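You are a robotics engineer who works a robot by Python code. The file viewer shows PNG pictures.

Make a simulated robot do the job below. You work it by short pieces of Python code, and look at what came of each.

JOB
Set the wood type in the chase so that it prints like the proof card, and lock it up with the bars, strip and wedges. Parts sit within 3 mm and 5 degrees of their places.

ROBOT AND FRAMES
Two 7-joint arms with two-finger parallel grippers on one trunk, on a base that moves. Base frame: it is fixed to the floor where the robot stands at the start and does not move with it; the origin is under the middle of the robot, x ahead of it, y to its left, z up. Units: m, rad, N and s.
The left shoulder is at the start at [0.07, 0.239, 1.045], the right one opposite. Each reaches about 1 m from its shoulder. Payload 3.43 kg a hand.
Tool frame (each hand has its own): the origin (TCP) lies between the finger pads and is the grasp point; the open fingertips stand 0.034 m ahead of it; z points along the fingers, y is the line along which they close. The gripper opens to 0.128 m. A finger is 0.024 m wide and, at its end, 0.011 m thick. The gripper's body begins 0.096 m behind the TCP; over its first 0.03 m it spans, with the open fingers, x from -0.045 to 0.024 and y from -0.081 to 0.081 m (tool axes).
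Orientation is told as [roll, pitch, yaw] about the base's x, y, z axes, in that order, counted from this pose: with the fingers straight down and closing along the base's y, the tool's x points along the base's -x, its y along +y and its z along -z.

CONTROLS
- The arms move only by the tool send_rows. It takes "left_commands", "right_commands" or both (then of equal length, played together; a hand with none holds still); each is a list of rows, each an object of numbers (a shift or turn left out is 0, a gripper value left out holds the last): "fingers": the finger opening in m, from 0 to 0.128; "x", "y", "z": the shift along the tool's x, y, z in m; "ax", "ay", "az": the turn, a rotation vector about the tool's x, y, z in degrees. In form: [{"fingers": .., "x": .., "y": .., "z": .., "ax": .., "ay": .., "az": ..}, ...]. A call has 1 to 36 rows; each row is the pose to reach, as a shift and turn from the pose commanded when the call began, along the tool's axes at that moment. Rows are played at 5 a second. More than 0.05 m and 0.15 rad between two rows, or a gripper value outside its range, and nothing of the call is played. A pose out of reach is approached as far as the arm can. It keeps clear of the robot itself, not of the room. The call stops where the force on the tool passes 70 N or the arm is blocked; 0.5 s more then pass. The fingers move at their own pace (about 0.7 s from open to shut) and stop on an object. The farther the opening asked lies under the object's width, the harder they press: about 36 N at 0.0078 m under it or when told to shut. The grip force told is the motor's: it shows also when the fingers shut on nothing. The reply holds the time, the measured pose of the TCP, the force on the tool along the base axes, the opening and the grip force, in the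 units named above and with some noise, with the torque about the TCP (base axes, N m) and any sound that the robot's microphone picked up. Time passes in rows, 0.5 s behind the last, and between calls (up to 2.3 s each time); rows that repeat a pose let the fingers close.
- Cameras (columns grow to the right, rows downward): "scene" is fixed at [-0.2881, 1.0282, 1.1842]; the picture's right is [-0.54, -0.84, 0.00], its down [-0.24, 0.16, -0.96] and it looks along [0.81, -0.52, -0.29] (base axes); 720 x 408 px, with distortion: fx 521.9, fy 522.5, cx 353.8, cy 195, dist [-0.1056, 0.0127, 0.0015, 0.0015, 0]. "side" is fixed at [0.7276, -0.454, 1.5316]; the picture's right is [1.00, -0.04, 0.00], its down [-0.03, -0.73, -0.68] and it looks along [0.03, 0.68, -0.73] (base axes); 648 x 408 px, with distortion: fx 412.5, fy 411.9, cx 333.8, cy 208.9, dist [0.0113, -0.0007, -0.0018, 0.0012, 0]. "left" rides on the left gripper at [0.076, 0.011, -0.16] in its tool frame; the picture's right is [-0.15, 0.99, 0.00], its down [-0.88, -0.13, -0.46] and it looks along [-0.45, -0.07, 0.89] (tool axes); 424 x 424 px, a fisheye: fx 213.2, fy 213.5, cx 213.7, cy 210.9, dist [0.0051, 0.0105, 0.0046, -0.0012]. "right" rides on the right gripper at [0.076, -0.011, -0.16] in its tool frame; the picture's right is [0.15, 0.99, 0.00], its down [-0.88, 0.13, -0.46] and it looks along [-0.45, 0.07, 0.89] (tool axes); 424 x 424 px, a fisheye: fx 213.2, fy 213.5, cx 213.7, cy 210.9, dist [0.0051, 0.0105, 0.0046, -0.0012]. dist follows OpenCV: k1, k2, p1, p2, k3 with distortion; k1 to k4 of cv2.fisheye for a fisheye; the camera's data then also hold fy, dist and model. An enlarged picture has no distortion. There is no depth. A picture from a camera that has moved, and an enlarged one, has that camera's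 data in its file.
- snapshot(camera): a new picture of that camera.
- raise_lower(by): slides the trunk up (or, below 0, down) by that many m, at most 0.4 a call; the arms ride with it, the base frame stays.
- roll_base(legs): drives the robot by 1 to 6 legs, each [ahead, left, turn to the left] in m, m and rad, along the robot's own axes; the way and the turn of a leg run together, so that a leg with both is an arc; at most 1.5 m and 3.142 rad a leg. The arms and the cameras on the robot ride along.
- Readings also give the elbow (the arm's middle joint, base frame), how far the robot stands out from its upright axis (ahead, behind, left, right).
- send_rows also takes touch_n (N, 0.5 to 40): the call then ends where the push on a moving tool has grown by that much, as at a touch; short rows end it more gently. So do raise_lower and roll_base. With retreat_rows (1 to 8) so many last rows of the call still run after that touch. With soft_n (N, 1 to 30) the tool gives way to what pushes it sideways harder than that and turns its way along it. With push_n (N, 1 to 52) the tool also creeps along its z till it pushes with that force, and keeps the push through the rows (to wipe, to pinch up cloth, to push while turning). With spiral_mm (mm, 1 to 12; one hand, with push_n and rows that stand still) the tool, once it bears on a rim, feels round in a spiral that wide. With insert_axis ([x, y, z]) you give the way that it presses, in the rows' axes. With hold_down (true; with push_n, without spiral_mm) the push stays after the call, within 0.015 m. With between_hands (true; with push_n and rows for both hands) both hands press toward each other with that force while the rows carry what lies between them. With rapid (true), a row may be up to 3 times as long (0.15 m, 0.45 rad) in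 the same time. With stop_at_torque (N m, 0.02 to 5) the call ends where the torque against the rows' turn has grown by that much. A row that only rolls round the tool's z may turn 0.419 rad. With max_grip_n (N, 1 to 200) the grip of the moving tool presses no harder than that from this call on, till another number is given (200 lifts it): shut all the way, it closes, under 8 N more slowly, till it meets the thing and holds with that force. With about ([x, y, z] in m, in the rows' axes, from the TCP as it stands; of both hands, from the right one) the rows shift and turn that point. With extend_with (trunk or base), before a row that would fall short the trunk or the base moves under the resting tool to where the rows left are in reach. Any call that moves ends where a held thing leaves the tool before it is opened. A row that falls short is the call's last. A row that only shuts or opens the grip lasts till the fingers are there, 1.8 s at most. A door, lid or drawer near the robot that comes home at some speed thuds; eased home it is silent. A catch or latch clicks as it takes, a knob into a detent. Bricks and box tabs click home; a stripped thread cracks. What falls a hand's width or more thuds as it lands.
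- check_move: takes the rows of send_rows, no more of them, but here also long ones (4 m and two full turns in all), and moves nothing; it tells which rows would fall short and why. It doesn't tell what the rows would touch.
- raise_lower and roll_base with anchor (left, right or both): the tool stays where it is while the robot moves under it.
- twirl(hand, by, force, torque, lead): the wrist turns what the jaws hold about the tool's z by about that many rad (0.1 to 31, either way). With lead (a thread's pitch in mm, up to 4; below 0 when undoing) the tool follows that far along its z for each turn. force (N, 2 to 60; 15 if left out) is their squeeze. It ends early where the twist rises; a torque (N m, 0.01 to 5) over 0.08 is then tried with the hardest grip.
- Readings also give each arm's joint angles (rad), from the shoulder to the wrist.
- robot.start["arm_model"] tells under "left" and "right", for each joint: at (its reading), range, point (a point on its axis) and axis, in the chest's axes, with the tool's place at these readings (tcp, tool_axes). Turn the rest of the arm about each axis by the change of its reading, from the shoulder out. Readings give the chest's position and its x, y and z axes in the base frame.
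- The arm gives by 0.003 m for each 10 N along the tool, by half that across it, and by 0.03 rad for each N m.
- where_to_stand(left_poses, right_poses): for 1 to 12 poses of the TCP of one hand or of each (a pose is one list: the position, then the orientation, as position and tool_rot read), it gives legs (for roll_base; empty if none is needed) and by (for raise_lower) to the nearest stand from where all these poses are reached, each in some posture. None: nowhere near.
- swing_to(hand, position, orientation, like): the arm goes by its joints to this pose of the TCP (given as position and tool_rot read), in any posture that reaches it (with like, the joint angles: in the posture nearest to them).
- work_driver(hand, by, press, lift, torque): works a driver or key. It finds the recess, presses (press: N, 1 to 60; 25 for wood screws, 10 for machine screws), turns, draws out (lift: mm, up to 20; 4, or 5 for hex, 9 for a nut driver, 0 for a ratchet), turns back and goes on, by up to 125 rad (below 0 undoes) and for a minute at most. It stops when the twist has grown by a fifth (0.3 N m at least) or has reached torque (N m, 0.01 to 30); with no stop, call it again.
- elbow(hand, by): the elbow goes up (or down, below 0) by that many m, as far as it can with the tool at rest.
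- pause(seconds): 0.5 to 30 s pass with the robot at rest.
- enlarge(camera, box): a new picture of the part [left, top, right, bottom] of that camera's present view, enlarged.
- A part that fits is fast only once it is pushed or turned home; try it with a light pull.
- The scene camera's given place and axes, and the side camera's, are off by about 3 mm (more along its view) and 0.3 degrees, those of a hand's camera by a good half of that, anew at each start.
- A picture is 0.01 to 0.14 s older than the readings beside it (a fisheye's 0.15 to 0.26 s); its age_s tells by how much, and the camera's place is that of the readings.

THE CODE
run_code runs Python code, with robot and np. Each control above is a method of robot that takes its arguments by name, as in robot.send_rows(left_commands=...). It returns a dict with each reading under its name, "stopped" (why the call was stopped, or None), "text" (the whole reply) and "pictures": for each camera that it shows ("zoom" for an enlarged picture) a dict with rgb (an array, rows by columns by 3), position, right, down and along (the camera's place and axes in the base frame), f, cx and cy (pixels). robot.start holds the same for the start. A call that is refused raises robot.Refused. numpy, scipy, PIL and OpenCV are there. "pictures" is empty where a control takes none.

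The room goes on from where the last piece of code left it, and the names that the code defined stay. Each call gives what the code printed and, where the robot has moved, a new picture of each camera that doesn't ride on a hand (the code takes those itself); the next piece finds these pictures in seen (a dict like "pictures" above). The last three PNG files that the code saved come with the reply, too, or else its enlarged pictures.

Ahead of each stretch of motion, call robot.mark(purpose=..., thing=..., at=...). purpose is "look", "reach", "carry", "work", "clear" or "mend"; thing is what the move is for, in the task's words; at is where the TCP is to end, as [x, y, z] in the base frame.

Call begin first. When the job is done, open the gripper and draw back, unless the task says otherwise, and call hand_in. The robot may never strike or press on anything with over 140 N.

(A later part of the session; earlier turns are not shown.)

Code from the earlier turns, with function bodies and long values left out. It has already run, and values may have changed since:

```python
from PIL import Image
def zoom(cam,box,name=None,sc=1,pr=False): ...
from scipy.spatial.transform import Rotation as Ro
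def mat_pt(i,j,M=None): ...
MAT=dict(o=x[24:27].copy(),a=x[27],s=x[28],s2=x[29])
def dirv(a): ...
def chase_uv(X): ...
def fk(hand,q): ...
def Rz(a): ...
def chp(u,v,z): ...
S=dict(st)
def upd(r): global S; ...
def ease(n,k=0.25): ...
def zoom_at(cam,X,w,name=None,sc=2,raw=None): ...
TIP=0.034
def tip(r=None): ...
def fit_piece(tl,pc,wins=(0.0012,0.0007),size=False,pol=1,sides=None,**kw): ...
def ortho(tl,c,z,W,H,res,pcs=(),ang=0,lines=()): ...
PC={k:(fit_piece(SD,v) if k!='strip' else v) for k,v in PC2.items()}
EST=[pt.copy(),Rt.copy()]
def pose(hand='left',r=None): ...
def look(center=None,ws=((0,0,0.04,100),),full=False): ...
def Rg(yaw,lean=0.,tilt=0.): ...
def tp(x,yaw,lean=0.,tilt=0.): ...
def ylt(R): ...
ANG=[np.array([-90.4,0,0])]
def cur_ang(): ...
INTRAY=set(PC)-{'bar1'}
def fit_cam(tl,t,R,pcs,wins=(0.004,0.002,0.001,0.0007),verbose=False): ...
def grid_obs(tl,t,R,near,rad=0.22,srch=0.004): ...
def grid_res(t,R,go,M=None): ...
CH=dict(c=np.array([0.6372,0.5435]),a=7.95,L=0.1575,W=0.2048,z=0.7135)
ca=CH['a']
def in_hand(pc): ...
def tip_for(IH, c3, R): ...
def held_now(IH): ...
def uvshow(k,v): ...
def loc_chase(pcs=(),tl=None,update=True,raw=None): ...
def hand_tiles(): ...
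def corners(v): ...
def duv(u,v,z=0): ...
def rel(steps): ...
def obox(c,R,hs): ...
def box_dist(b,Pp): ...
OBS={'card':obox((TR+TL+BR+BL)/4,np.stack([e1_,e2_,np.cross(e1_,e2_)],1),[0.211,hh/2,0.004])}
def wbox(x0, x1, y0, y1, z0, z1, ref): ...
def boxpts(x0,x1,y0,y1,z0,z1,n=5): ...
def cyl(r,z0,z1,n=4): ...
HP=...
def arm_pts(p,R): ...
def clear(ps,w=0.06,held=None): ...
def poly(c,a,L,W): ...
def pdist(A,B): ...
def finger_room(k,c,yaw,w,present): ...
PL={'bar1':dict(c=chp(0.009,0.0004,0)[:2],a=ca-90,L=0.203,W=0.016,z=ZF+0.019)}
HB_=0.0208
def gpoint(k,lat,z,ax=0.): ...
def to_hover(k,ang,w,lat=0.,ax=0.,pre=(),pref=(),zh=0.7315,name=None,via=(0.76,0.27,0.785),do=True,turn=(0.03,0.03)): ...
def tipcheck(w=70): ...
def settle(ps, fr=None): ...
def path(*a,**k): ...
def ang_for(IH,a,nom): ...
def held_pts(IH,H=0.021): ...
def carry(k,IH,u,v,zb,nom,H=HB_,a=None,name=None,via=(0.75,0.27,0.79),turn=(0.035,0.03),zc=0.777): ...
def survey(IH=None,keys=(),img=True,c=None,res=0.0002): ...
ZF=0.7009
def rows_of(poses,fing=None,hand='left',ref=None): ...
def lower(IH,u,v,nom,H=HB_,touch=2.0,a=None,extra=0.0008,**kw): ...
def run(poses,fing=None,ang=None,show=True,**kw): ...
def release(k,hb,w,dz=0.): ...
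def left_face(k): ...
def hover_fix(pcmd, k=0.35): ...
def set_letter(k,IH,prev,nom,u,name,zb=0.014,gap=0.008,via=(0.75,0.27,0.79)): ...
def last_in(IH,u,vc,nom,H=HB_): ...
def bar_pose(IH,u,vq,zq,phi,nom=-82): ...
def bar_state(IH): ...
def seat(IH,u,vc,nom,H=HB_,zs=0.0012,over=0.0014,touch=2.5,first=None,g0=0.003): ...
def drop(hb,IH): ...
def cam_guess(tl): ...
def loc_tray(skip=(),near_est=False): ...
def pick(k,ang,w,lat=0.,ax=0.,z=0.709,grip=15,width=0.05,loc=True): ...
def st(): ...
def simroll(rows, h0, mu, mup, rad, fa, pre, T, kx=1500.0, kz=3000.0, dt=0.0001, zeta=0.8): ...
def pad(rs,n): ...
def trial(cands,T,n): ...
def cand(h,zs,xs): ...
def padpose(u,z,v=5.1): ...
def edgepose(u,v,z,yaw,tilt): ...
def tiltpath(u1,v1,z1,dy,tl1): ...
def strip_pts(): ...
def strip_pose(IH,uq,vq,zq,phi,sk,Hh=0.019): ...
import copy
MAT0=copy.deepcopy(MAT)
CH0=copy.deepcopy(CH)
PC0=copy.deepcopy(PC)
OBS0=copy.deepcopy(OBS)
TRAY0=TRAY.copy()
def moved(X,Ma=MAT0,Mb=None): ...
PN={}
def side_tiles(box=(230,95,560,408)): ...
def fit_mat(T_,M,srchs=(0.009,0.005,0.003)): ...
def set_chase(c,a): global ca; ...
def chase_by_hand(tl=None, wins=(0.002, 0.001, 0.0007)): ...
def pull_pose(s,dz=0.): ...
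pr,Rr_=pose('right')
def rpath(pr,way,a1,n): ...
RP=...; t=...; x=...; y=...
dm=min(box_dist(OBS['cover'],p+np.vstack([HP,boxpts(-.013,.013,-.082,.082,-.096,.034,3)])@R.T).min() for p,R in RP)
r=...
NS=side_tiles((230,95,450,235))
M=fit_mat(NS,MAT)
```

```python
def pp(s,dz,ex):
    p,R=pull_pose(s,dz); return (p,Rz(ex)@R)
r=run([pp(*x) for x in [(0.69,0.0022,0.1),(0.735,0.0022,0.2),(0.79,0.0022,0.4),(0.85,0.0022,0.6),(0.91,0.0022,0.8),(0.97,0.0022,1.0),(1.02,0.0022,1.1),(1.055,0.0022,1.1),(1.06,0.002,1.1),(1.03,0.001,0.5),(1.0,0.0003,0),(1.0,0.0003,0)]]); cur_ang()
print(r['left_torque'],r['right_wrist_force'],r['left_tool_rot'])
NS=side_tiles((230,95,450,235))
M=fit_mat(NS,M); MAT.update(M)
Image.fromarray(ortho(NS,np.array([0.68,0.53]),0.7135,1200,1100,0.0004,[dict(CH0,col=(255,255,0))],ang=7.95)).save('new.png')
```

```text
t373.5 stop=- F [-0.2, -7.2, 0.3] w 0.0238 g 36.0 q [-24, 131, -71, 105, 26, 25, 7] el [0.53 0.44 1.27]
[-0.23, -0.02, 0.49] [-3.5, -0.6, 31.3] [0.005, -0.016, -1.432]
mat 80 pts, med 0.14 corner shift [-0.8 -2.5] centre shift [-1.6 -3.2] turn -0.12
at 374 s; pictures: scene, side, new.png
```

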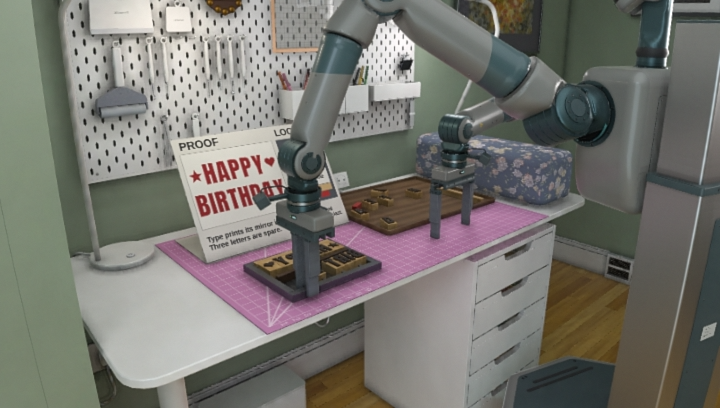

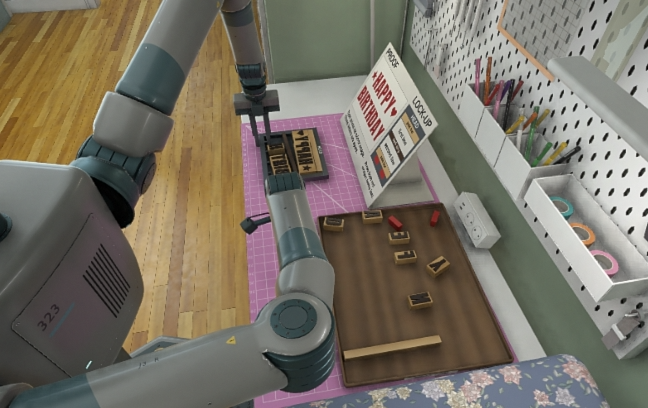

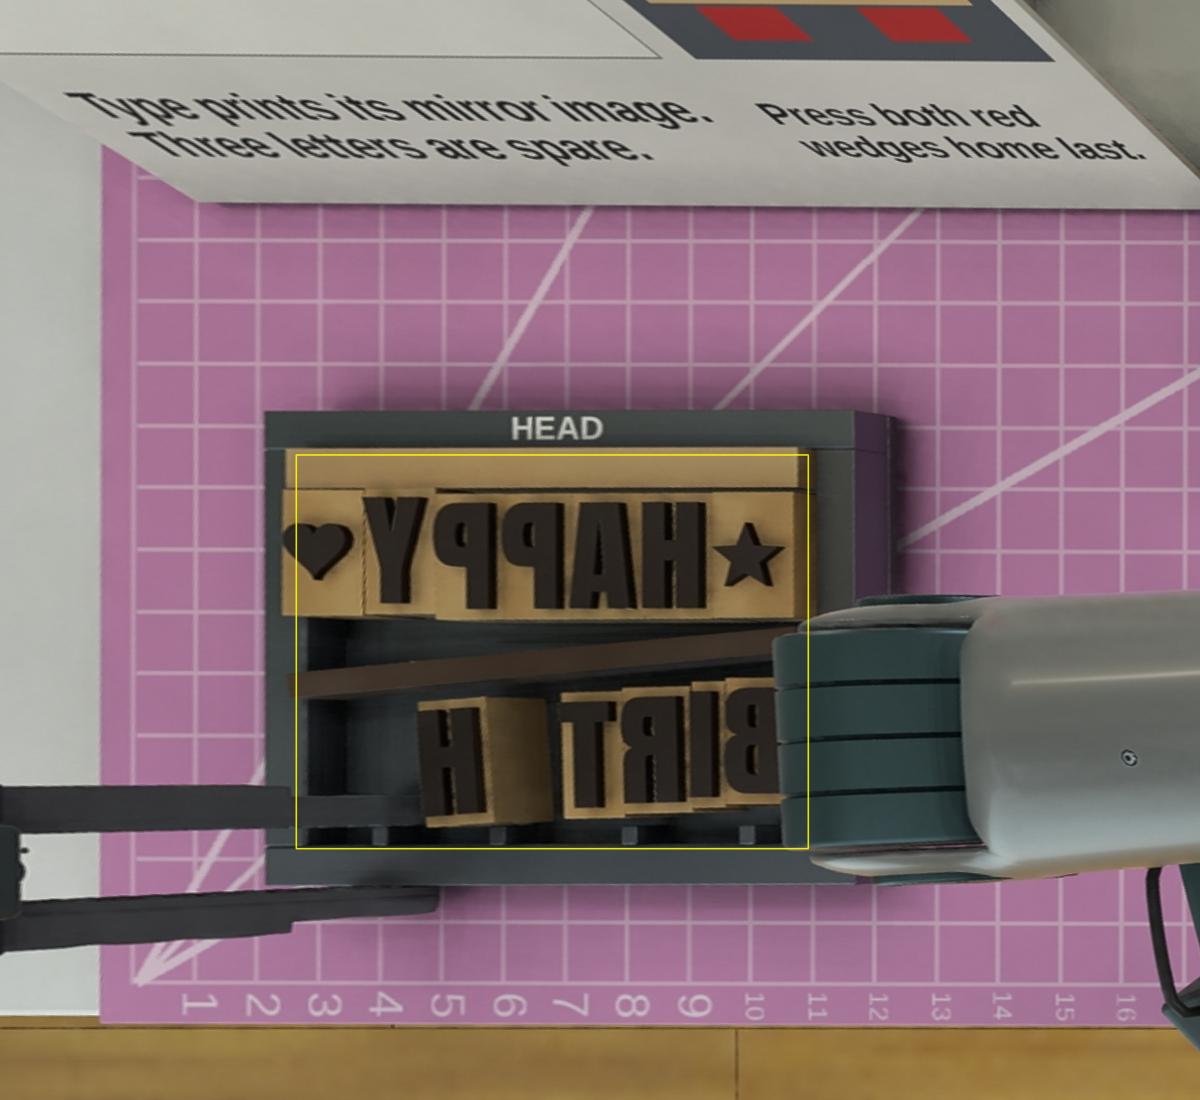

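```python
robot.mark(purpose='clear',thing='chase',at=pose()[0].tolist())
p=pose(); r=run([p,p],0.033); print(r['right_wrist_force'])
set_chase(CH0['c']+dirv(7.95)[:2]*0.0008-dirv(97.95)[:2]*0.0032,7.95)
tl,v=chase_by_hand(); set_chase(v['c'],v['a'])
tl=loc_chase(); print(chase_uv(tip())*1000,(tip()[2]-ZF)*1000,cur_ang())
Image.fromarray(ortho(tl,CH['c'],0.7135,1250,1100,0.0002,[CH],ang=ca)).save('o.png')
```

```text
t375.1 stop=- F [-0.85, -0.57, 0.19] w 0.0329 g 0.1 q [-25, 132, -71, 106, 25, 25, 7] el [0.53 0.44 1.27]
[-4.9, -1.1, 33.1]
chase [0.6384 0.5404] 7.95 shift [ 1.2 -3.1] turn 0.0
grid 27 camoff [ 1.7 -0.2 -2. ] walls [0, 9, 13, 0] 0.03515787457511639
chase [0.638  0.5404] 8.17 shift [ 0.8 -3.1] turn 0.22
loc 27 pts med 0.06 camoff [ 1.7 -0.5 -2. ] rot [0.11 0.06 0.03] tip err(u,v,z) [-0.9 -3.8 -0.4] ang err [-1.22 -0.45  0.12] walls(head,foot,left,right) [(0.26, 1), (-0.0, 10), (-0.03, 13), None]
[159.75969879  73.33359095] 1.825731236657857 [-82.00453818   0.99363585  -0.18752712]
at 375 s; pictures: scene, side, o.png
```

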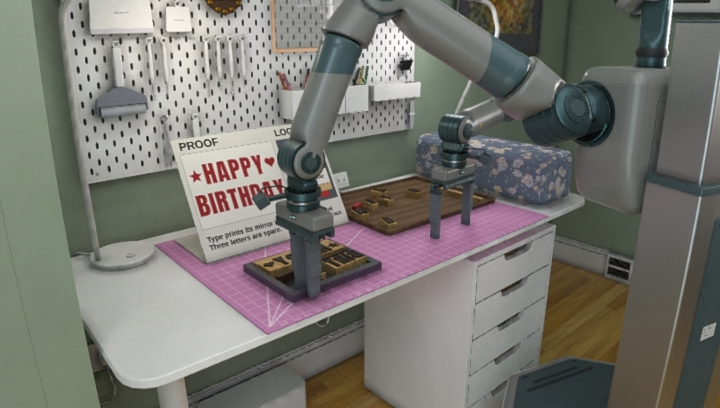

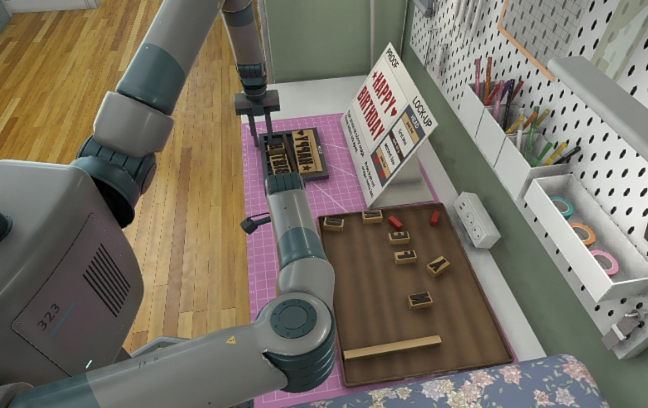

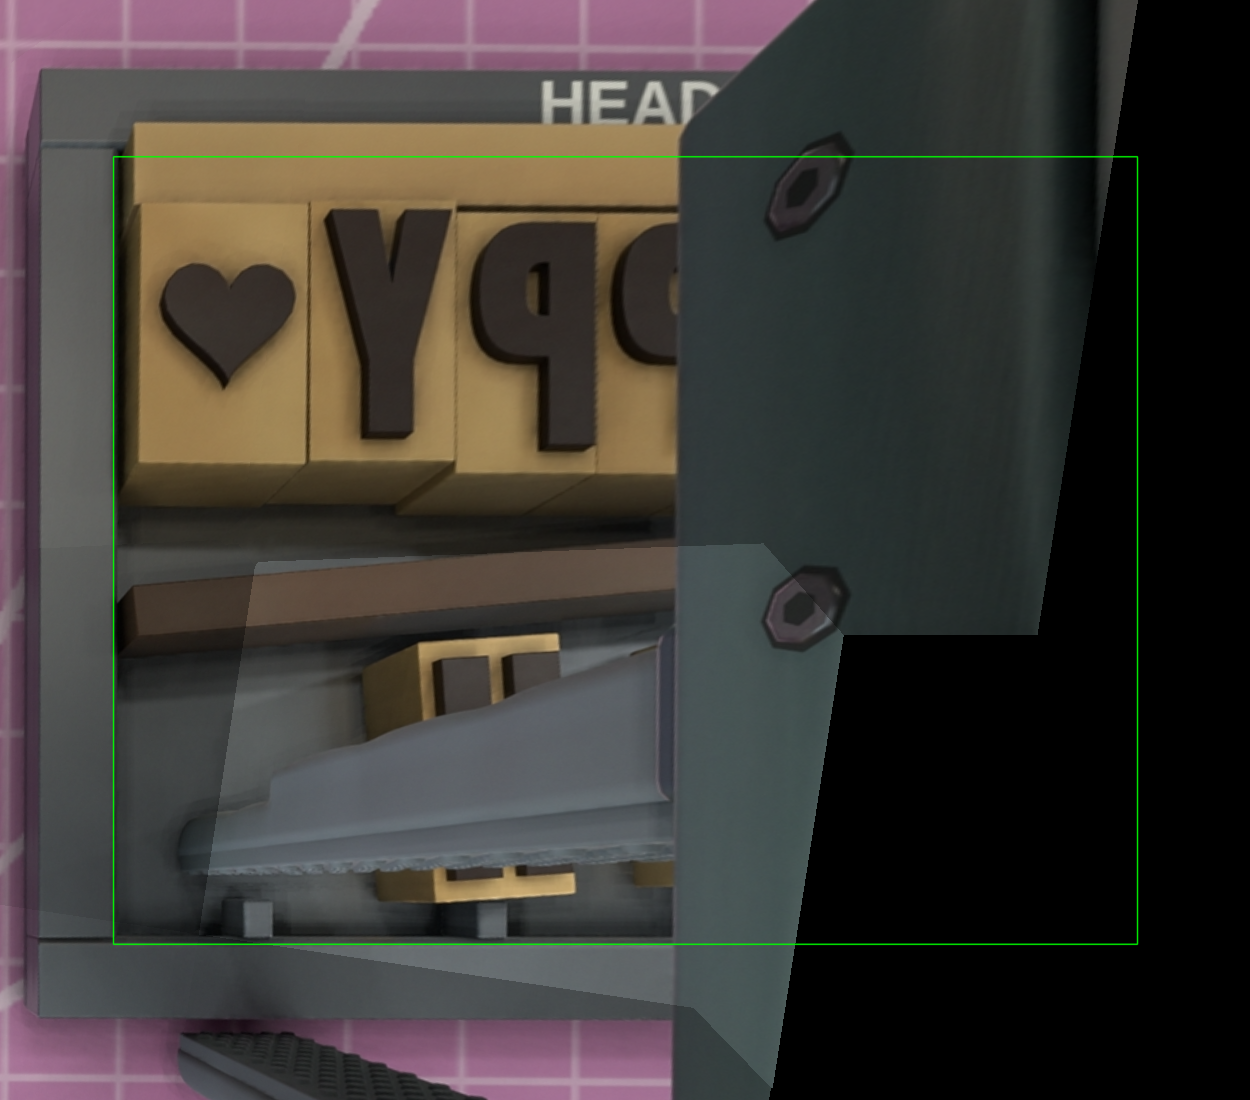

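```python
ang=[ca-90,0,0]; wv=0.118; t0=tip(); g=chp((95.5-wv*500)/1000,0.0051,ZF+0.033)
p0=pose(); up=[(p0[0]+[0,0,d],p0[1]) for d in (0.003,0.012,0.026,0.040)]
EST[0],EST[1]=up[-1]
ps,fr=path([np.r_[t0[:2],0.757],np.r_[g[:2],0.757],g],ang,rad=0.014,turn=(0.003,0.01),slow0=0.4,step=0.03); EST[0],EST[1]=p0
L_=up+ps; fing=[None]*7+[wv]*(len(L_)-7); print([round((p[0][2]-TIP-ZF)*1000) for p in L_])
pr,Rr_=pose('right'); 
RP=rpath(pr,[pr+[0,0,0.10],np.array([0.62,-0.12,0.94]),np.array([0.61,-0.42,0.99]),np.array([0.535,-0.47,0.985])],(-9.7,0,0),22)
fing=fing+[None]*(len(RP)-len(L_)); L_=L_+[L_[-1]]*(len(RP)-len(L_))
lr=rows_of(L_,fing); rr=rows_of(RP,hand='right')
t=robot.check_move(left_commands=lr,right_commands=rr)['text']; print(t,max(np.linalg.norm(RP[i+1][0]-RP[i][0]) for i in range(len(RP)-1)))
assert t.startswith('every row')
robot.mark(purpose='mend',thing='dark strip',at=L_[-1][0].tolist())
r=upd(robot.send_rows(left_commands=lr,right_commands=rr)); EST[0],EST[1]=L_[-1][0].copy(),L_[-1][1].copy(); ANG[0]=np.array(ang,float)
print(r['stopped'],r['left_wrist_force'],r['right_position'],r['left_grip_width'])
NS=side_tiles(); M=fit_mat(NS,MAT,(0.004,0.002)); MAT.update(M)
def outer(ch): return dict(c=ch['c']+dirv(ch['a'])[:2]*0.001+dirv(ch['a']+90)[:2]*0.0003,a=ch['a'],L=0.1893,W=0.2352,z=0.7135)
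tl,v=chase_by_hand(); print(v['c'],v['a'])
o=fit_piece(tl,outer(CH),wins=(0.002,0.001,0.0007),pol=0,thr=1.5,seg=0.012,size=True); print(o)
Image.fromarray(ortho(tl,CH['c'],0.7135,1300,1100,0.0002,[CH,o],ang=ca)).save('o.png')
```

```text
[5, 14, 28, 42, 55, 56, 56, 56, 56, 53, 41, 34, 33, 33]
every row is in reach 0.03984370584899721
None [-0.1, -0.2, 0.3] [0.5339, -0.4699, 0.973] 0.1181
mat 192 pts, med 0.14 corner shift [-0.8 -2.6] centre shift [-1.5 -3.2] turn -0.1
grid 40 camoff [ 1.2 -2.3 -0.8] walls [0, 14, 7, 7] 0.16736232722706695
[0.63779575 0.54028259] 7.73038917148734
{'c': array([0.63906876, 0.5404419 ]), 'a': np.float64(8.103387344551512), 'L': np.float64(0.18957088069934927), 'W': np.float64(0.23517984884742993), 'z': 0.7135, 'n': [15, 12, 16, 0], 'rms': 0.06279411746132162}
at 380 s; pictures: scene, side, o.png
```

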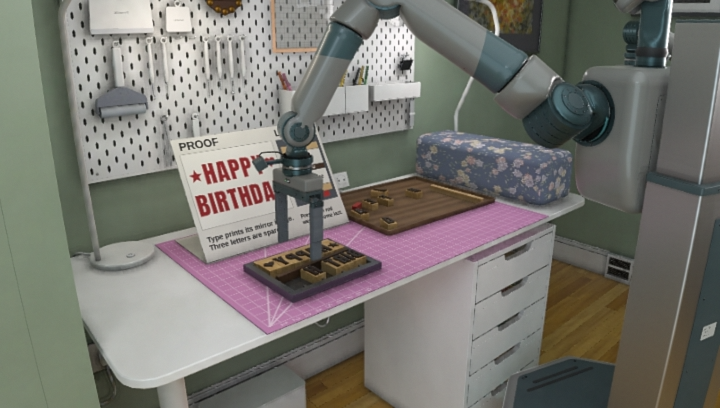

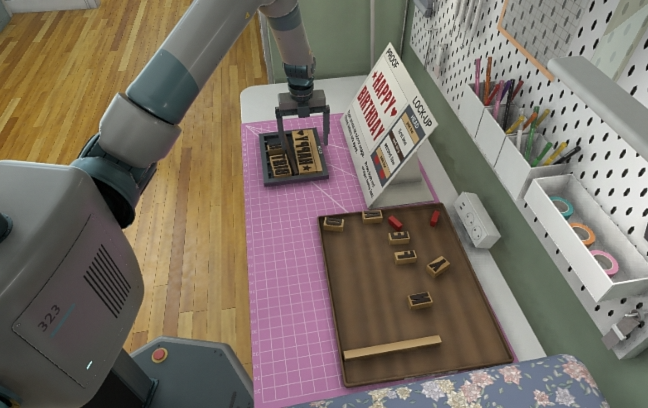

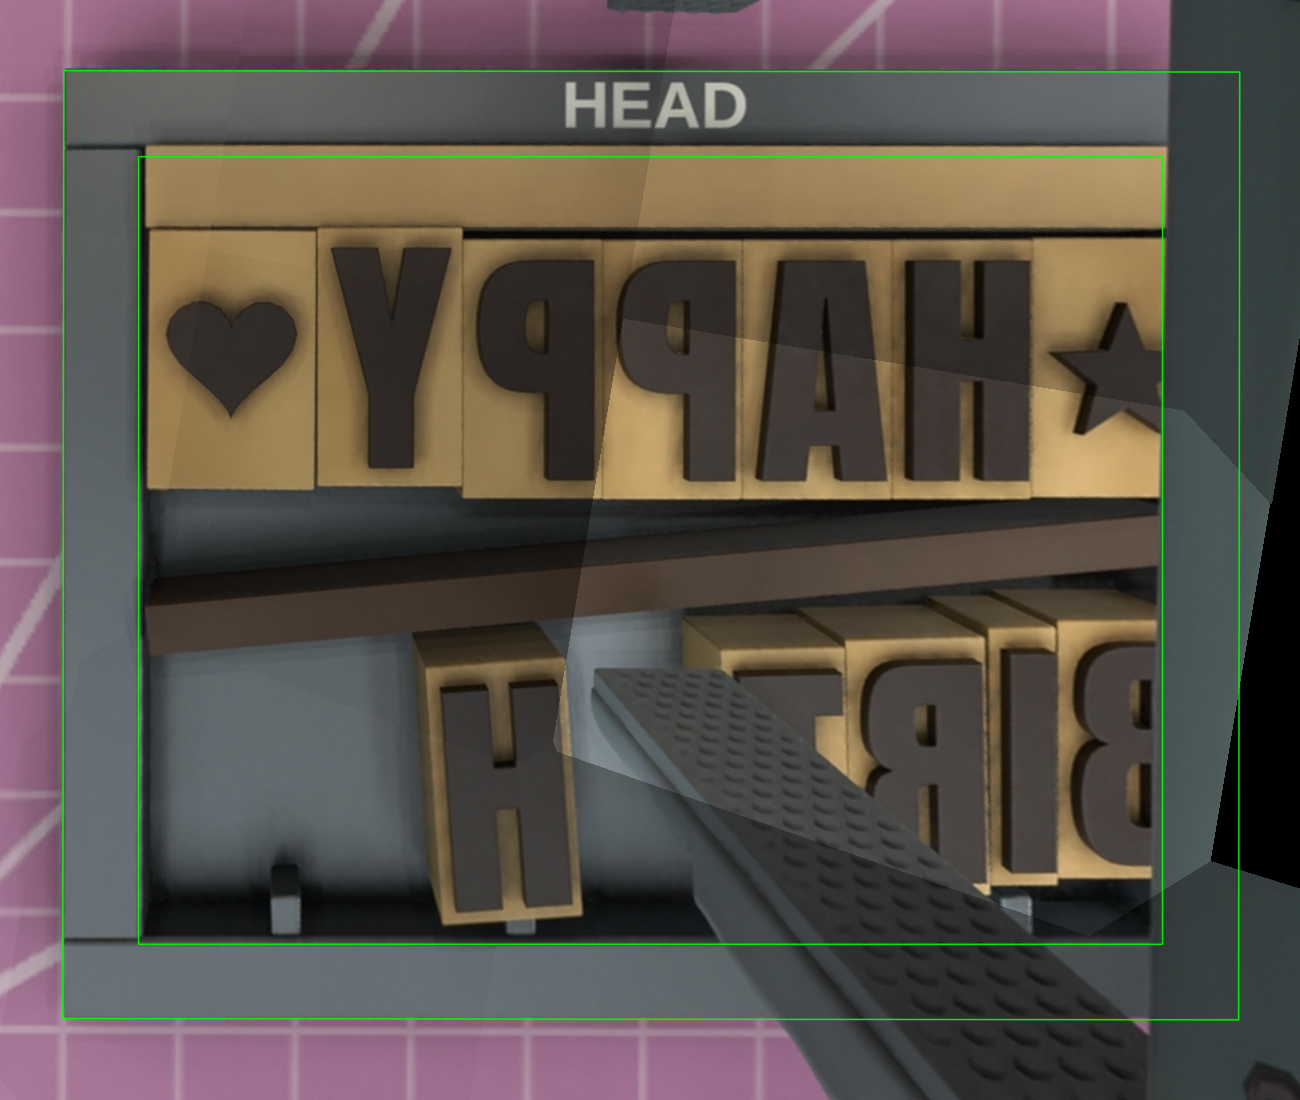

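```python
set_chase(o['c']-dirv(o['a'])[:2]*0.001-dirv(o['a']+90)[:2]*0.0003,o['a'])
pc=EST[0].copy(); tl=loc_chase(tl=None); hover_fix(pc)
def guess(k,u,v,da=0): PL[k]=dict(PL[k],c=chp(u/1000,v/1000,0)[:2],a=(ca if k not in('bar1','strip','bar2') else ca-90)+da)
for k,u,v,da in [('bar1',7.7,0,0),('heart',41,84,0),('Y1',40.7,53.5,0),('P2',43,26,0),('P1',43,-1,0),('A2',43,-29,0),('H2',43,-57,0),('H1',124,31.5,4.3),('R',119,-47.5,0),('I',117,-67.5,0)]:
    guess(k,u,v,da); PL[k]=fit_piece(tl,PL[k],wins=(0.002,0.001,0.0007)); uvshow(k,PL[k])
guess('T',121,-22); PL['T']=fit_piece(tl,PL['T'],wins=(0.002,0.001)); uvshow('T',PL['T'])
guess('B',116.5,-88); guess('star',43,-86)
guess('strip',83.8,0,5); PL['strip']=fit_piece(tl,PL['strip'],wins=(0.0015,0.0007),pol=0,sides=[2,3]); uvshow('strip',PL['strip'])
Image.fromarray(ortho(tl,CH['c'],ZF+HB_,1250,1000,0.0002,list(PL.values()),ang=ca)).save('o.png')
print(chase_uv(tip())*1000,(tip()[2]-ZF)*1000,cur_ang())
```

```text
chase [0.6381 0.54  ] 8.1 shift [ 0.9 -3.5] turn 0.15
loc 40 pts med 0.10 camoff [ 1.4 -2.1 -0.7] rot [-0.04  0.04  0.24] tip err(u,v,z) [-1.3 -0.6 -0.3] ang err [ 0.82  0.02 -1.01] walls(head,foot,left,right) [None, (0.09, 11), (-0.11, 13), (-0.06, 13)]
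bar1: u 6.5 v -0.7 ztop 19.0 ang -90.0 [0, 3, 40, 34] 0.02
heart: u 39.9 v 84.1 ztop 20.8 ang -0.3 [5, 6, 9, 9] 0.04
Y1: u 39.3 v 53.9 ztop 20.8 ang 0.0 [0, 5, 0, 9] 0.2
P2: u 41.7 v 25.7 ztop 20.8 ang 0.1 [5, 5, 8, 0] 0.08
P1: u 41.8 v -0.4 ztop 20.8 ang 0.1 [5, 5, 0, 9] 0.04
A2: u 41.7 v -27.5 ztop 20.8 ang -0.1 [5, 5, 9, 0] 0.03
H2: u 41.7 v -55.0 ztop 20.8 ang 0.2 [5, 5, 1, 0] 0.03
H1: u 122.9 v 31.6 ztop 20.8 ang 3.9 [4, 5, 8, 9] 0.06
R: u 118.5 v -48.0 ztop 20.8 ang 1.4 [5, 2, 0, 9] 0.06
I: u 116.1 v -67.6 ztop 20.8 ang -0.7 [1, 2, 2, 1] 0.26
T: u 120.5 v -22.4 ztop 20.8 ang 1.2 [4, 0, 0, 4] 0.04
strip: u 83.7 v 0.0 ztop 19.0 ang -84.8 [0, 0, 40, 38] 0.02
[35.65311534  5.38251245] 32.78615894805148 [-82.84040015  -0.81631912  -0.09444908]
at 380 s; pictures: o.png
```

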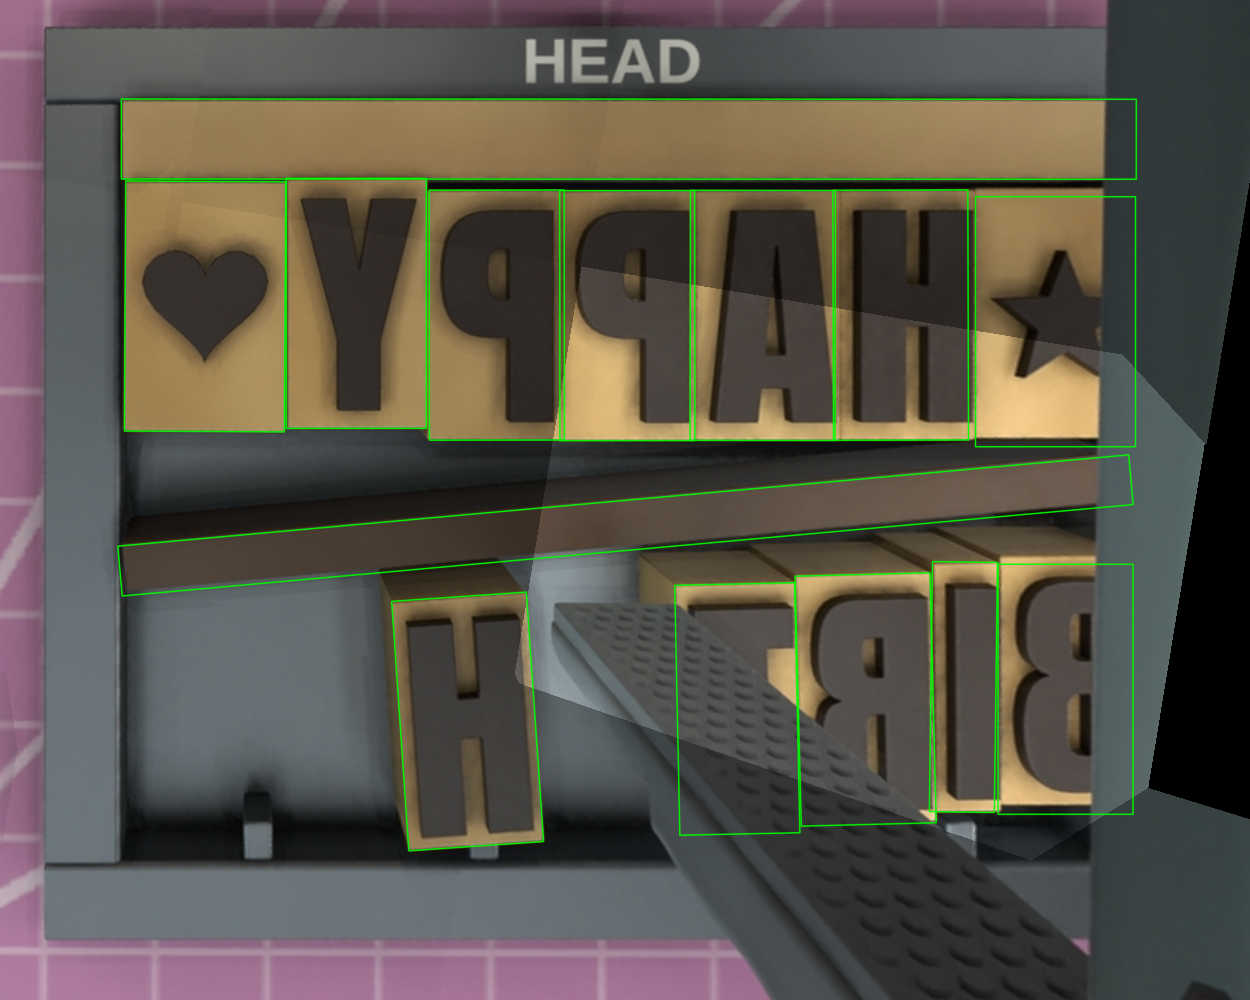

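```python
_pl=copy.deepcopy(PL); set_chase(CH['c']+dirv(ca)[:2]*0.0009,ca); PL.update(_pl)
ang=[ca-90,0,0]; wv=0.118
z0=(tip()[2]-ZF)*1000
ps=[padpose(95,z0-2,5.0)]+[padpose(95,z0-2+(3.2-z0+2)*s,5.0) for s in ease(5)]
robot.mark(purpose='mend',thing='dark strip',at=padpose(75.3,3.2)[0].tolist())
r=run(ps+[ps[-1]],ang=ang,touch_n=2.5); assert not r['stopped']
h=st()
assert 1.2<h<6
ps=[padpose(u,3.2,5.0) for u in (93,90,87,84,81,78.5,77,76,75.2,74.5,73.8,73.3,73.3)]
r=run(ps,ang=ang,touch_n=2.5)
h=st(); tl,_=survey(None)
zoom_at('scene',chp(0.08,0.04,ZF+0.01),120,'z1.png',sc=2)
```

```text
chase [0.639  0.5401] 8.1 shift [ 1.8 -3.4] turn 0.15
t381.8 stop=- F [-0.7, -1.2, 0.0] w 0.1181 g 0.1 q [-40, 139, -52, 102, 26, 27, 23] el [0.62 0.38 1.26]
loc 34 pts med 0.13 camoff [ 2.9 -1.7  1.9] rot [0.02 0.01 0.08] tip err(u,v,z) [0.1 0.1 1.8] ang err [ 0.14 -0.07  0.04] walls(head,foot,left,right) [None, (-0.31, 14), (-0.13, 13), None]
  tip [36.1  5.1] 4.95 pad u 95.1 [0.6804, 0.5528, 0.7353]
t385.0 stop=stopped in row 13 (left hand): the force on the tool changed F [-1.0, 0.1, -0.2] w 0.1181 g 0.0 q [-42, 140, -50, 99, 26, 29, 25] el [0.63 0.38 1.25]
loc 32 pts med 0.14 camoff [ 0.9 -0.7  0.8] rot [ 0.04 -0.2   0.01] tip err(u,v,z) [-0.   0.5 -1.9] ang err [-0.06 -0.13 -0.17] walls(head,foot,left,right) [(0.24, 15), (-0.09, 11), (-0.14, 13), (0.34, 1)]
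  tip [16.6  5.1] 1.35 pad u 75.7 [0.6997, 0.555, 0.7336]
loc 32 pts med 0.14 camoff [ 0.9 -0.7  0.8] rot [ 0.03 -0.2   0.  ] tip err(u,v,z) [0. 0. 0.] ang err [-0. -0. -0.] walls(head,foot,left,right) [(0.24, 15), (-0.09, 11), (-0.14, 13), (0.31, 1)]
at 385 s; pictures: scene, side, o.png, z1.png
```

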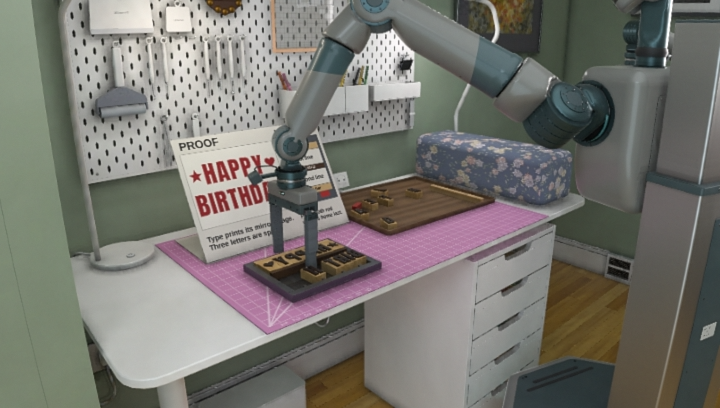

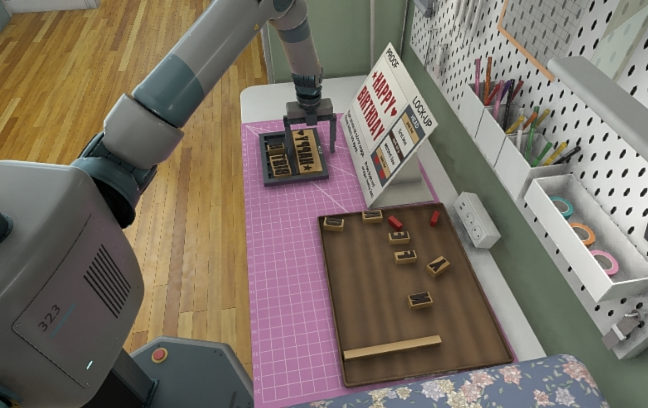

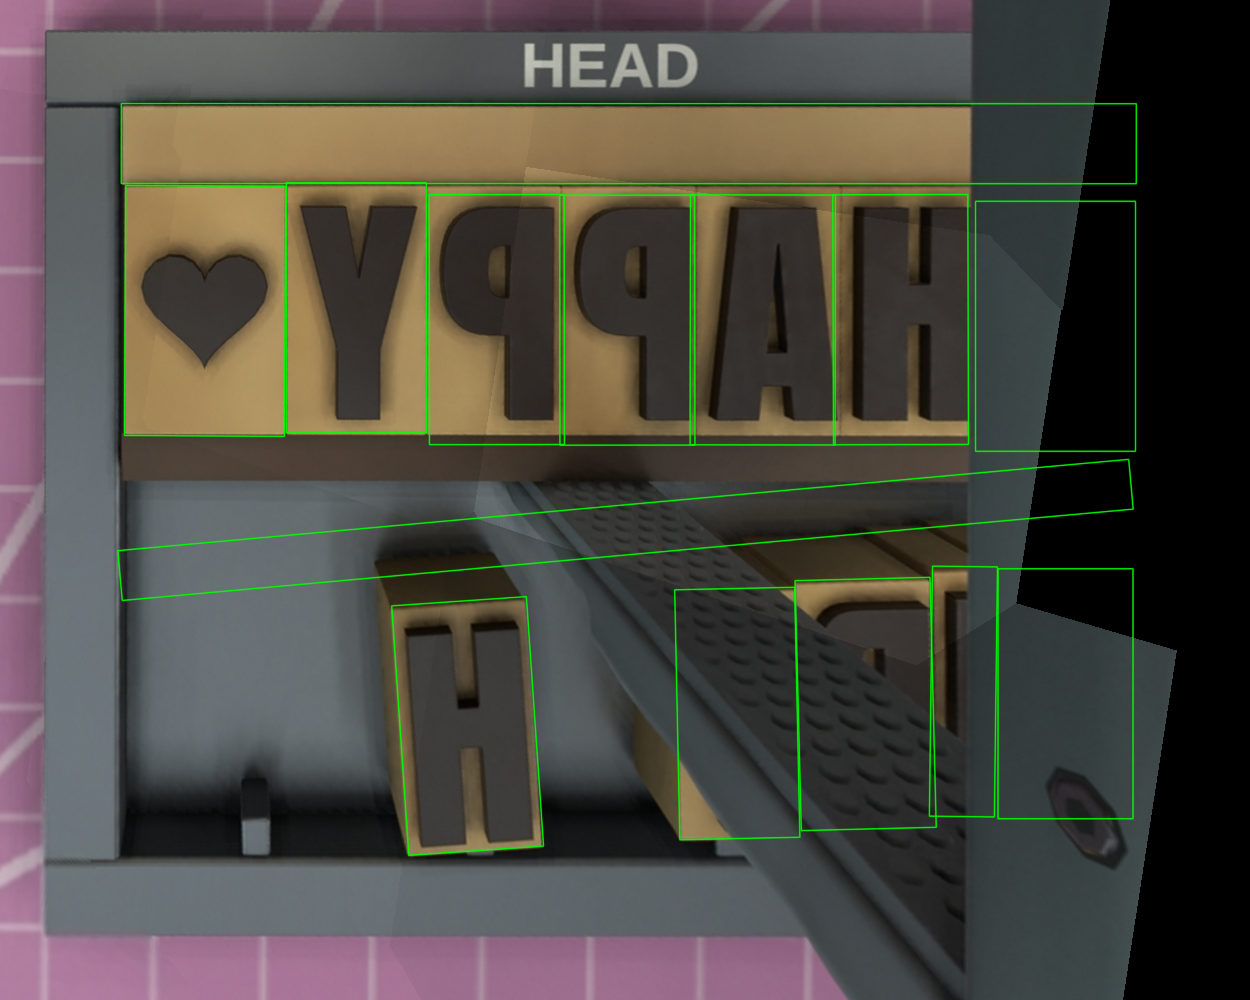

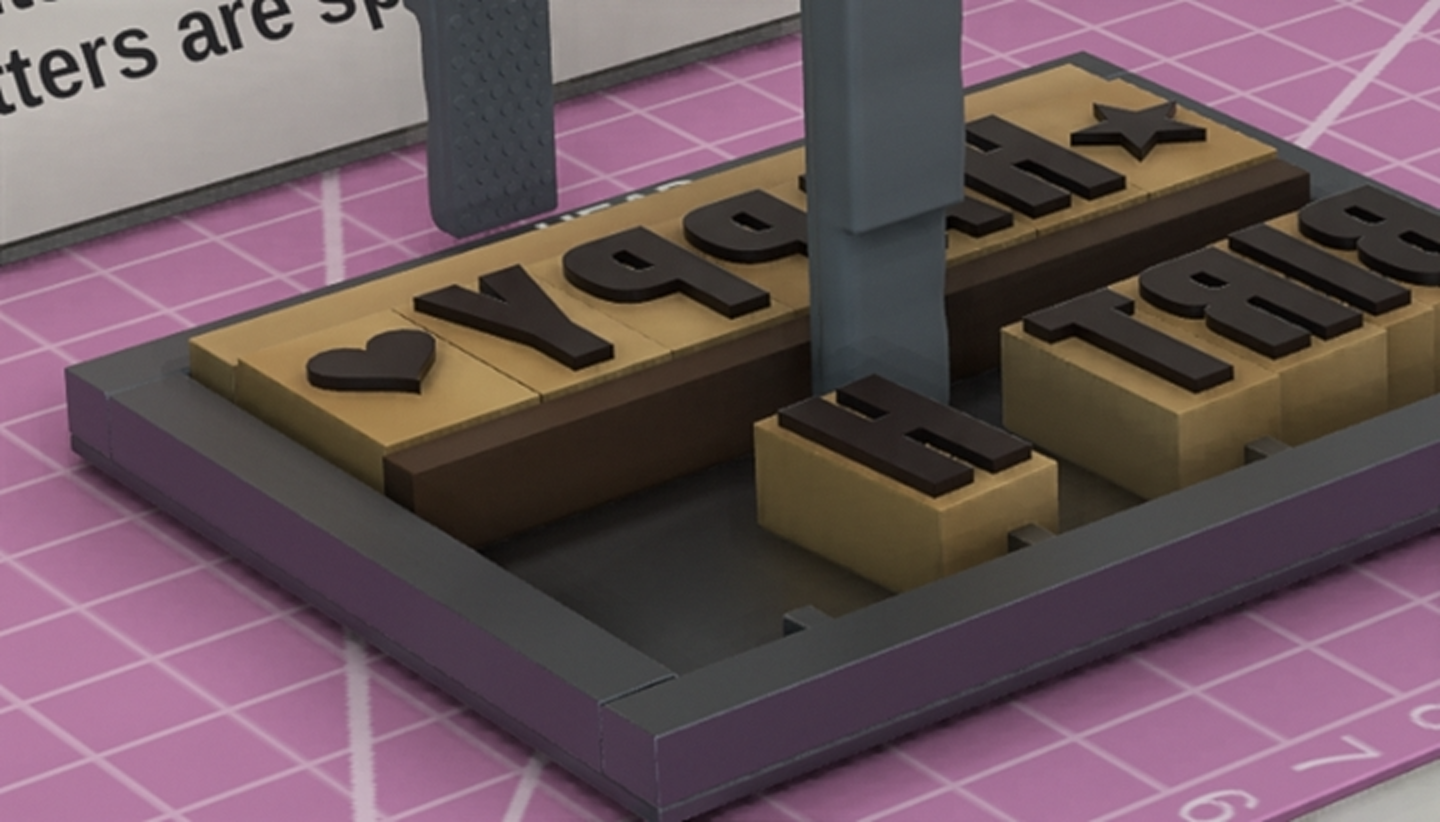

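```python
for k in ['heart','Y1','P2','P1','A2','H2','star']: guess(k,40.7,chase_uv(PL[k]['c'])[1]*1000)
guess('bar1',7.7,-0.3); guess('strip',70.7,0)
NS=side_tiles(); da=np.degrees(MAT['a']-MAT0['a']); A_=[];B_=[]
for k in sorted(INTRAY):
    v0=dict(PC0[k],c=moved(PC0[k]['c'],MAT0,MAT)+[0.0035,-0.0025],a=PC0[k]['a']+da)
    v=fit_piece(NS,v0,wins=(0.002,0.0012),pol=1); print(k,((v['c']-PC0[k]['c'])*1000).round(1),round(v['a']-PC0[k]['a'],2),v['n'])
    PN[k]=v0
Image.fromarray(ortho(NS,np.array([0.91,0.1]),0.7198,1300,1000,0.0004,list(PN.values()),ang=7.95)).save('o.png')
```

```text
A1 [ 2.5 -5.3] -0.2 [5, 5, 7, 8]
D [ 2.4 -4.9] -0.33 [5, 5, 4, 9]
E [ 2.  -5.8] -0.45 [4, 4, 8, 3]
F [ 1.6 -5.6] -0.1 [4, 4, 9, 8]
N [ 0.8 -5.7] -0.43 [5, 5, 9, 9]
Y2 [ 1.4 -6.1] -0.3 [5, 5, 9, 9]
bar2 [ 0.1 -5.3] -0.38 [3, 3, 40, 40]
w1 [ 2.2 -5.6] -0.23 [2, 2, 7, 7]
w2 [ 2.  -6.1] -0.31 [2, 2, 7, 2]
at 385 s; pictures: o.png
```

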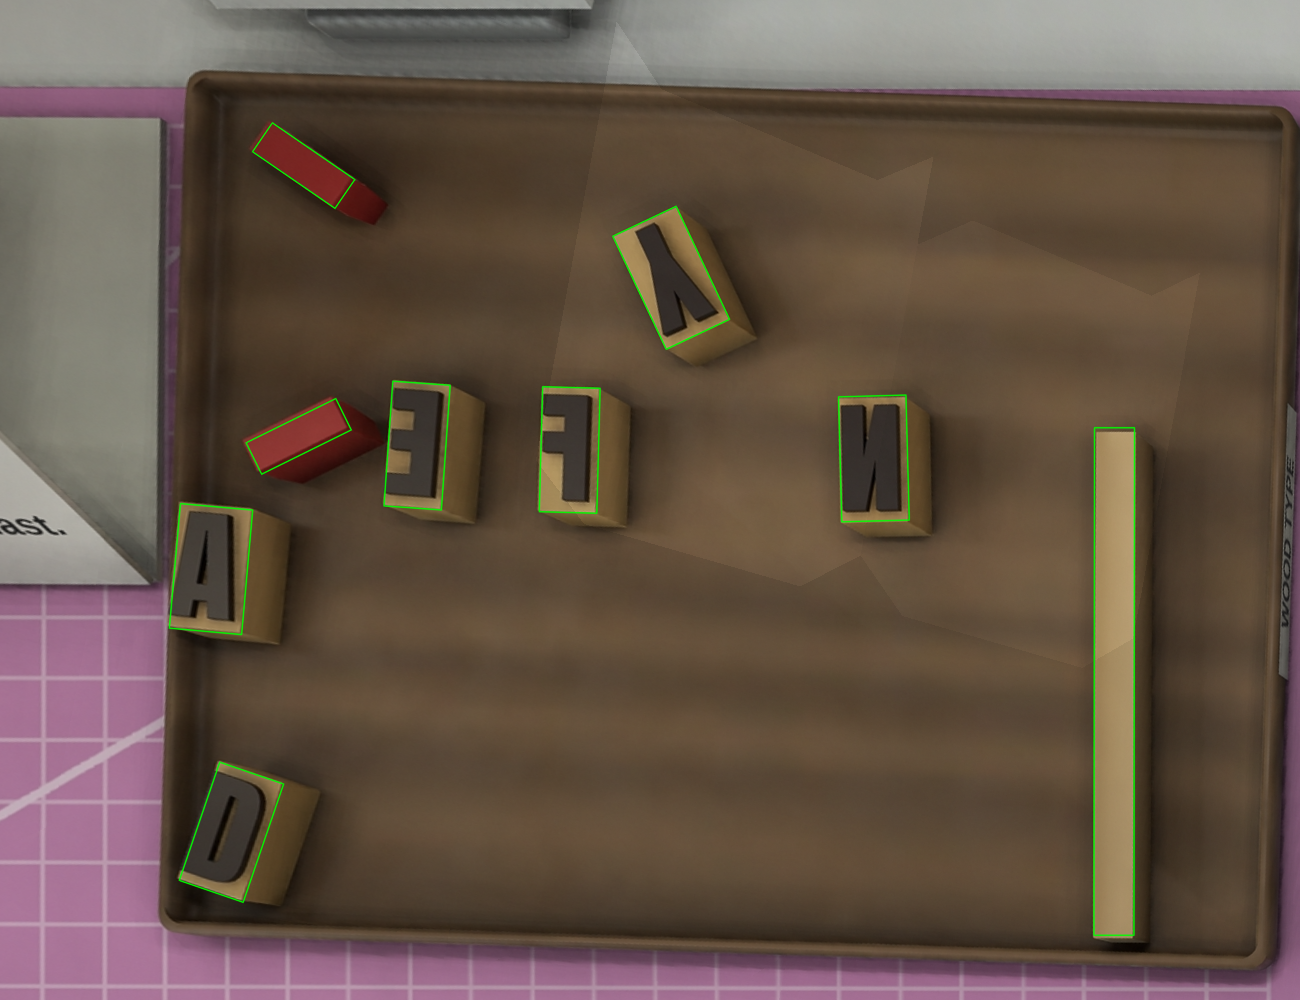

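```python
c0=np.array([0.92,0.2]); Rr=Rz(-0.3)[:2,:2]; sh=np.array([0.0019,-0.0056])
for k in INTRAY: PC[k]=dict(PC0[k],c=c0+sh+Rr@(PC0[k]['c']-c0),a=PC0[k]['a']-0.3)
TRAY=(c0+sh+(TRAY0-c0)@Rr.T).astype(TRAY0.dtype)
OBS['card']=(OBS0['card'][0]+[-0.001,-0.003,0],)+OBS0['card'][1:]
def plan_hover(k,ang,w,lat=0.,ax=0.,pre=(),pref=(),zh=0.7315,via=(0.76,0.27,0.785),turn=(0.045,0.03)):
    p0=pose(); A0=ANG[0].copy()
    if pre: EST[0],EST[1]=pre[-1]
    t0=tip(); g=gpoint(k,lat,zh,ax)
    if len(ang)>1: g=g+[0,0,0.012*abs(np.sin(np.radians(ang[1])))]
    way=[np.r_[t0[:2],0.778]]+([via] if via is not None else [])+[np.r_[g[:2],0.772],g]
    ps,fr=path(way,ang,rad=[0.033,0.15,0.035] if via is not None else 0.033,turn=turn)
    EST[0],EST[1]=p0; ANG[0]=A0
    hi=[i for i,(p,R) in enumerate(ps) if (p+R[:,2]*TIP)[2]>ZF+0.045][0]
    fing=[None if i<hi+2 else w for i in range(len(ps))]
    allp=list(pre)+ps; allf=list(pref)+fing
    c=clear(ps[hi+4:],max(w,0.05)); t=robot.check_move(left_commands=rows_of(allp,allf))['text']
    print(k,np.round(ang,1),len(allp),'rows; fingers from row',len(pre)+hi+2,'clearance',c,t[:230])
    return allp,allf,(t.startswith('every row') and all(v[0]>0.008 for v in c[0].values()))
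def go_hover(k,ang,w,name,**kw):
    allp,allf,ok=plan_hover(k,ang,w,**kw); assert ok and len(allp)<=36
    robot.mark(purpose='reach',thing=name,at=allp[-1][0].tolist())
    r=run(allp,allf,ang=ang); assert not r['stopped']
pre=rel([(2,0,0.3),(4,0,2)])
for yaw in (PC['D']['a']-90,PC['D']['a']-270):
    plan_hover('D',[yaw],0.058,lat=0.0018,pre=pre,pref=[None,None],via=(0.69,0.36,0.785))
```

```text
D [78.9] 29 rows; fingers from row 5 clearance ({}, np.float64(0.502)) left hand would fall short: row 16, 17, 18, 19, 20, 21, 22, 23, 24, 25, 26, 27, 28, 29 (row 16: joint 2, 7 at its end (1 is at the shoulder); short by 0.007 m and 0.052 rad; another posture of the arm reaches the last pose; with e
D [-101.1] 16 rows; fingers from row 6 clearance ({}, np.float64(0.421)) every row is in reach
at 385 s; pictures: scene, side
```

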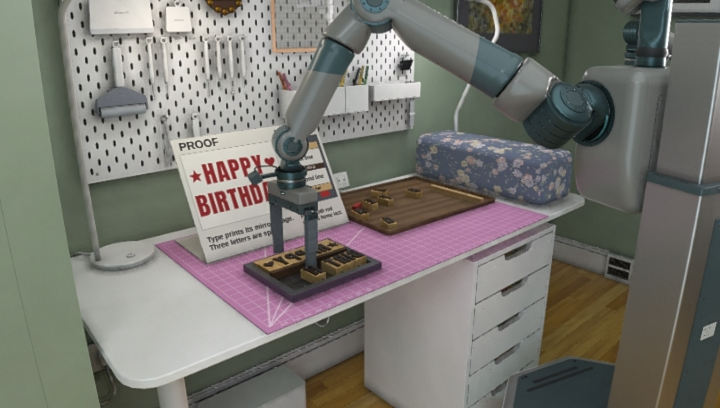

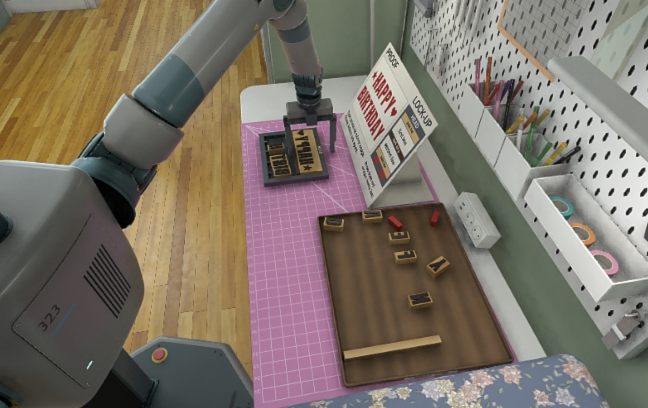

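```python
Cp=np.array(S['chest position']); Cx=np.array(S['chest axes']).T
def w2c(p,R): return Cx.T@(p-Cp),Cx.T@R
def fkw(q):
    p,R,pts,axs=fk('left',q); return Cp+Cx@p,Cx@R,Cp+pts@Cx.T
def ik0(p,R,q,it=30):
    p,R=w2c(p,R); q=np.array(q,float)
    for _ in range(it):
        pp,RR,pts,axs=fk('left',q); e=np.r_[p-pp,Ro.from_matrix(R@RR.T).as_rotvec()*0.3]; J=np.vstack([np.cross(axs,pp-pts).T,axs.T*0.3])
        if np.linalg.norm(e)<1e-5: break
        dq=J.T@np.linalg.solve(J@J.T+1e-5*np.eye(6),e); q=q+dq*min(1,0.2/abs(dq).max())
    return q,J
def selfmotion(p,R,q,n=120,step=0.06):
    q,J=ik0(p,R,q); out=[q]; prev=None
    for i in range(n):
        nv=np.linalg.svd(J)[2][-1]
        if prev is None:
            s=1 if fkw(q+nv*0.01)[2][3][1]>fkw(q)[2][3][1] else -1; nv=nv*s
        elif nv@prev<0: nv=-nv
        prev=nv; q,J=ik0(p,R,q+nv*step); out.append(q)
    return np.array(out)
qn=np.array(S['left_joint angles']); print(np.degrees(qn).round(), fkw(qn)[0], S['left_position'])
for nm,X in [('chase',np.r_[chp(0.05,0.005,0)[:2],0.79]),('mid',np.array([0.70,0.38,0.79])),('D',np.r_[PC['D']['c'],0.79])]:
    q=qn
    for s in np.linspace(0.2,1,5): q,_=ik0(*tp(tip()+(X-tip())*s,-82),q)
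    Q=selfmotion(*tp(X,-82),q,n=70); print(nm)
    for q in Q[::7]: print('  ',np.degrees(q).round().astype(int),fkw(q)[2][3].round(2))
```

```text
[-42. 140. -50.  99.  26.  29.  25.] [0.69738701 0.55459841 0.73587957] [0.6997, 0.555, 0.7336]
chase
   [-32 147 -60 104  24  35  23] [0.6  0.34 1.32]
   [-25 144 -57 104   7  33  38] [0.56 0.37 1.32]
   [-19 140 -54 104 -10  33  53] [0.52 0.4  1.32]
   [-11 136 -52 104 -27  36  67] [0.48 0.42 1.32]
   [ -2 131 -51 104 -43  42  80] [0.44 0.45 1.3 ]
   [ 10 125 -50 104 -57  51  91] [0.4  0.49 1.26]
   [ 26 118 -53 104 -68  62  98] [0.36 0.52 1.21]
   [ 43 113 -59 104 -77  73 101] [0.34 0.54 1.15]
   [ 62 110 -69 104 -82  82 103] [0.33 0.55 1.1 ]
   [ 81 108 -80 104 -87  90 104] [0.33 0.55 1.06]
   [100 108 -93 104 -91  97 104] [0.33 0.55 1.02]
mid
   [-33 162 -46 123  31  24  31] [0.62 0.24 1.36]
   [-30 158 -43 123  14  21  47] [0.6  0.27 1.36]
   [-26 154 -40 123  -3  21  63] [0.58 0.29 1.36]
   [-23 150 -38 123 -19  22  80] [0.56 0.32 1.36]
   [-19 146 -35 123 -36  25  95] [0.53 0.35 1.35]
   [-13 139 -32 123 -52  32 110] [0.5  0.39 1.33]
   [ -6 130 -29 123 -65  43 121] [0.47 0.45 1.3 ]
   [  5 119 -27 123 -74  57 128] [0.43 0.5  1.23]
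   [ 19 109 -30 123 -80  72 131] [0.41 0.53 1.16]
   [ 36 102 -41 123 -84  81 133] [0.41 0.54 1.11]
   [ 55  99 -55 123 -86  87 133] [0.41 0.55 1.08]
D
   [-38 175 -31 125  39  25  43] [0.64 0.13 1.36]
   [-35 170 -27 125  23  21  59] [0.63 0.16 1.36]
   [-33 166 -24 125   6  20  75] [0.62 0.2  1.37]
   [-31 162 -21 125 -11  20  91] [0.61 0.23 1.37]
   [-29 157 -17 125 -28  22 107] [0.6  0.26 1.36]
   [-28 151 -13 125 -44  26 123] [0.59 0.3  1.35]
   [-26 143  -7 125 -59  35 136] [0.58 0.35 1.33]
   [-25 131   2 125 -70  48 145] [0.56 0.42 1.28]
   [-28 119  13 125 -77  62 150] [0.55 0.47 1.21]
   [-36 110  29 125 -82  74 153] [0.54 0.49 1.15]
   [-49 105  47 125 -84  82 154] [0.54 0.51 1.11]
at 385 s; pictures: none, as the robot has not moved
```

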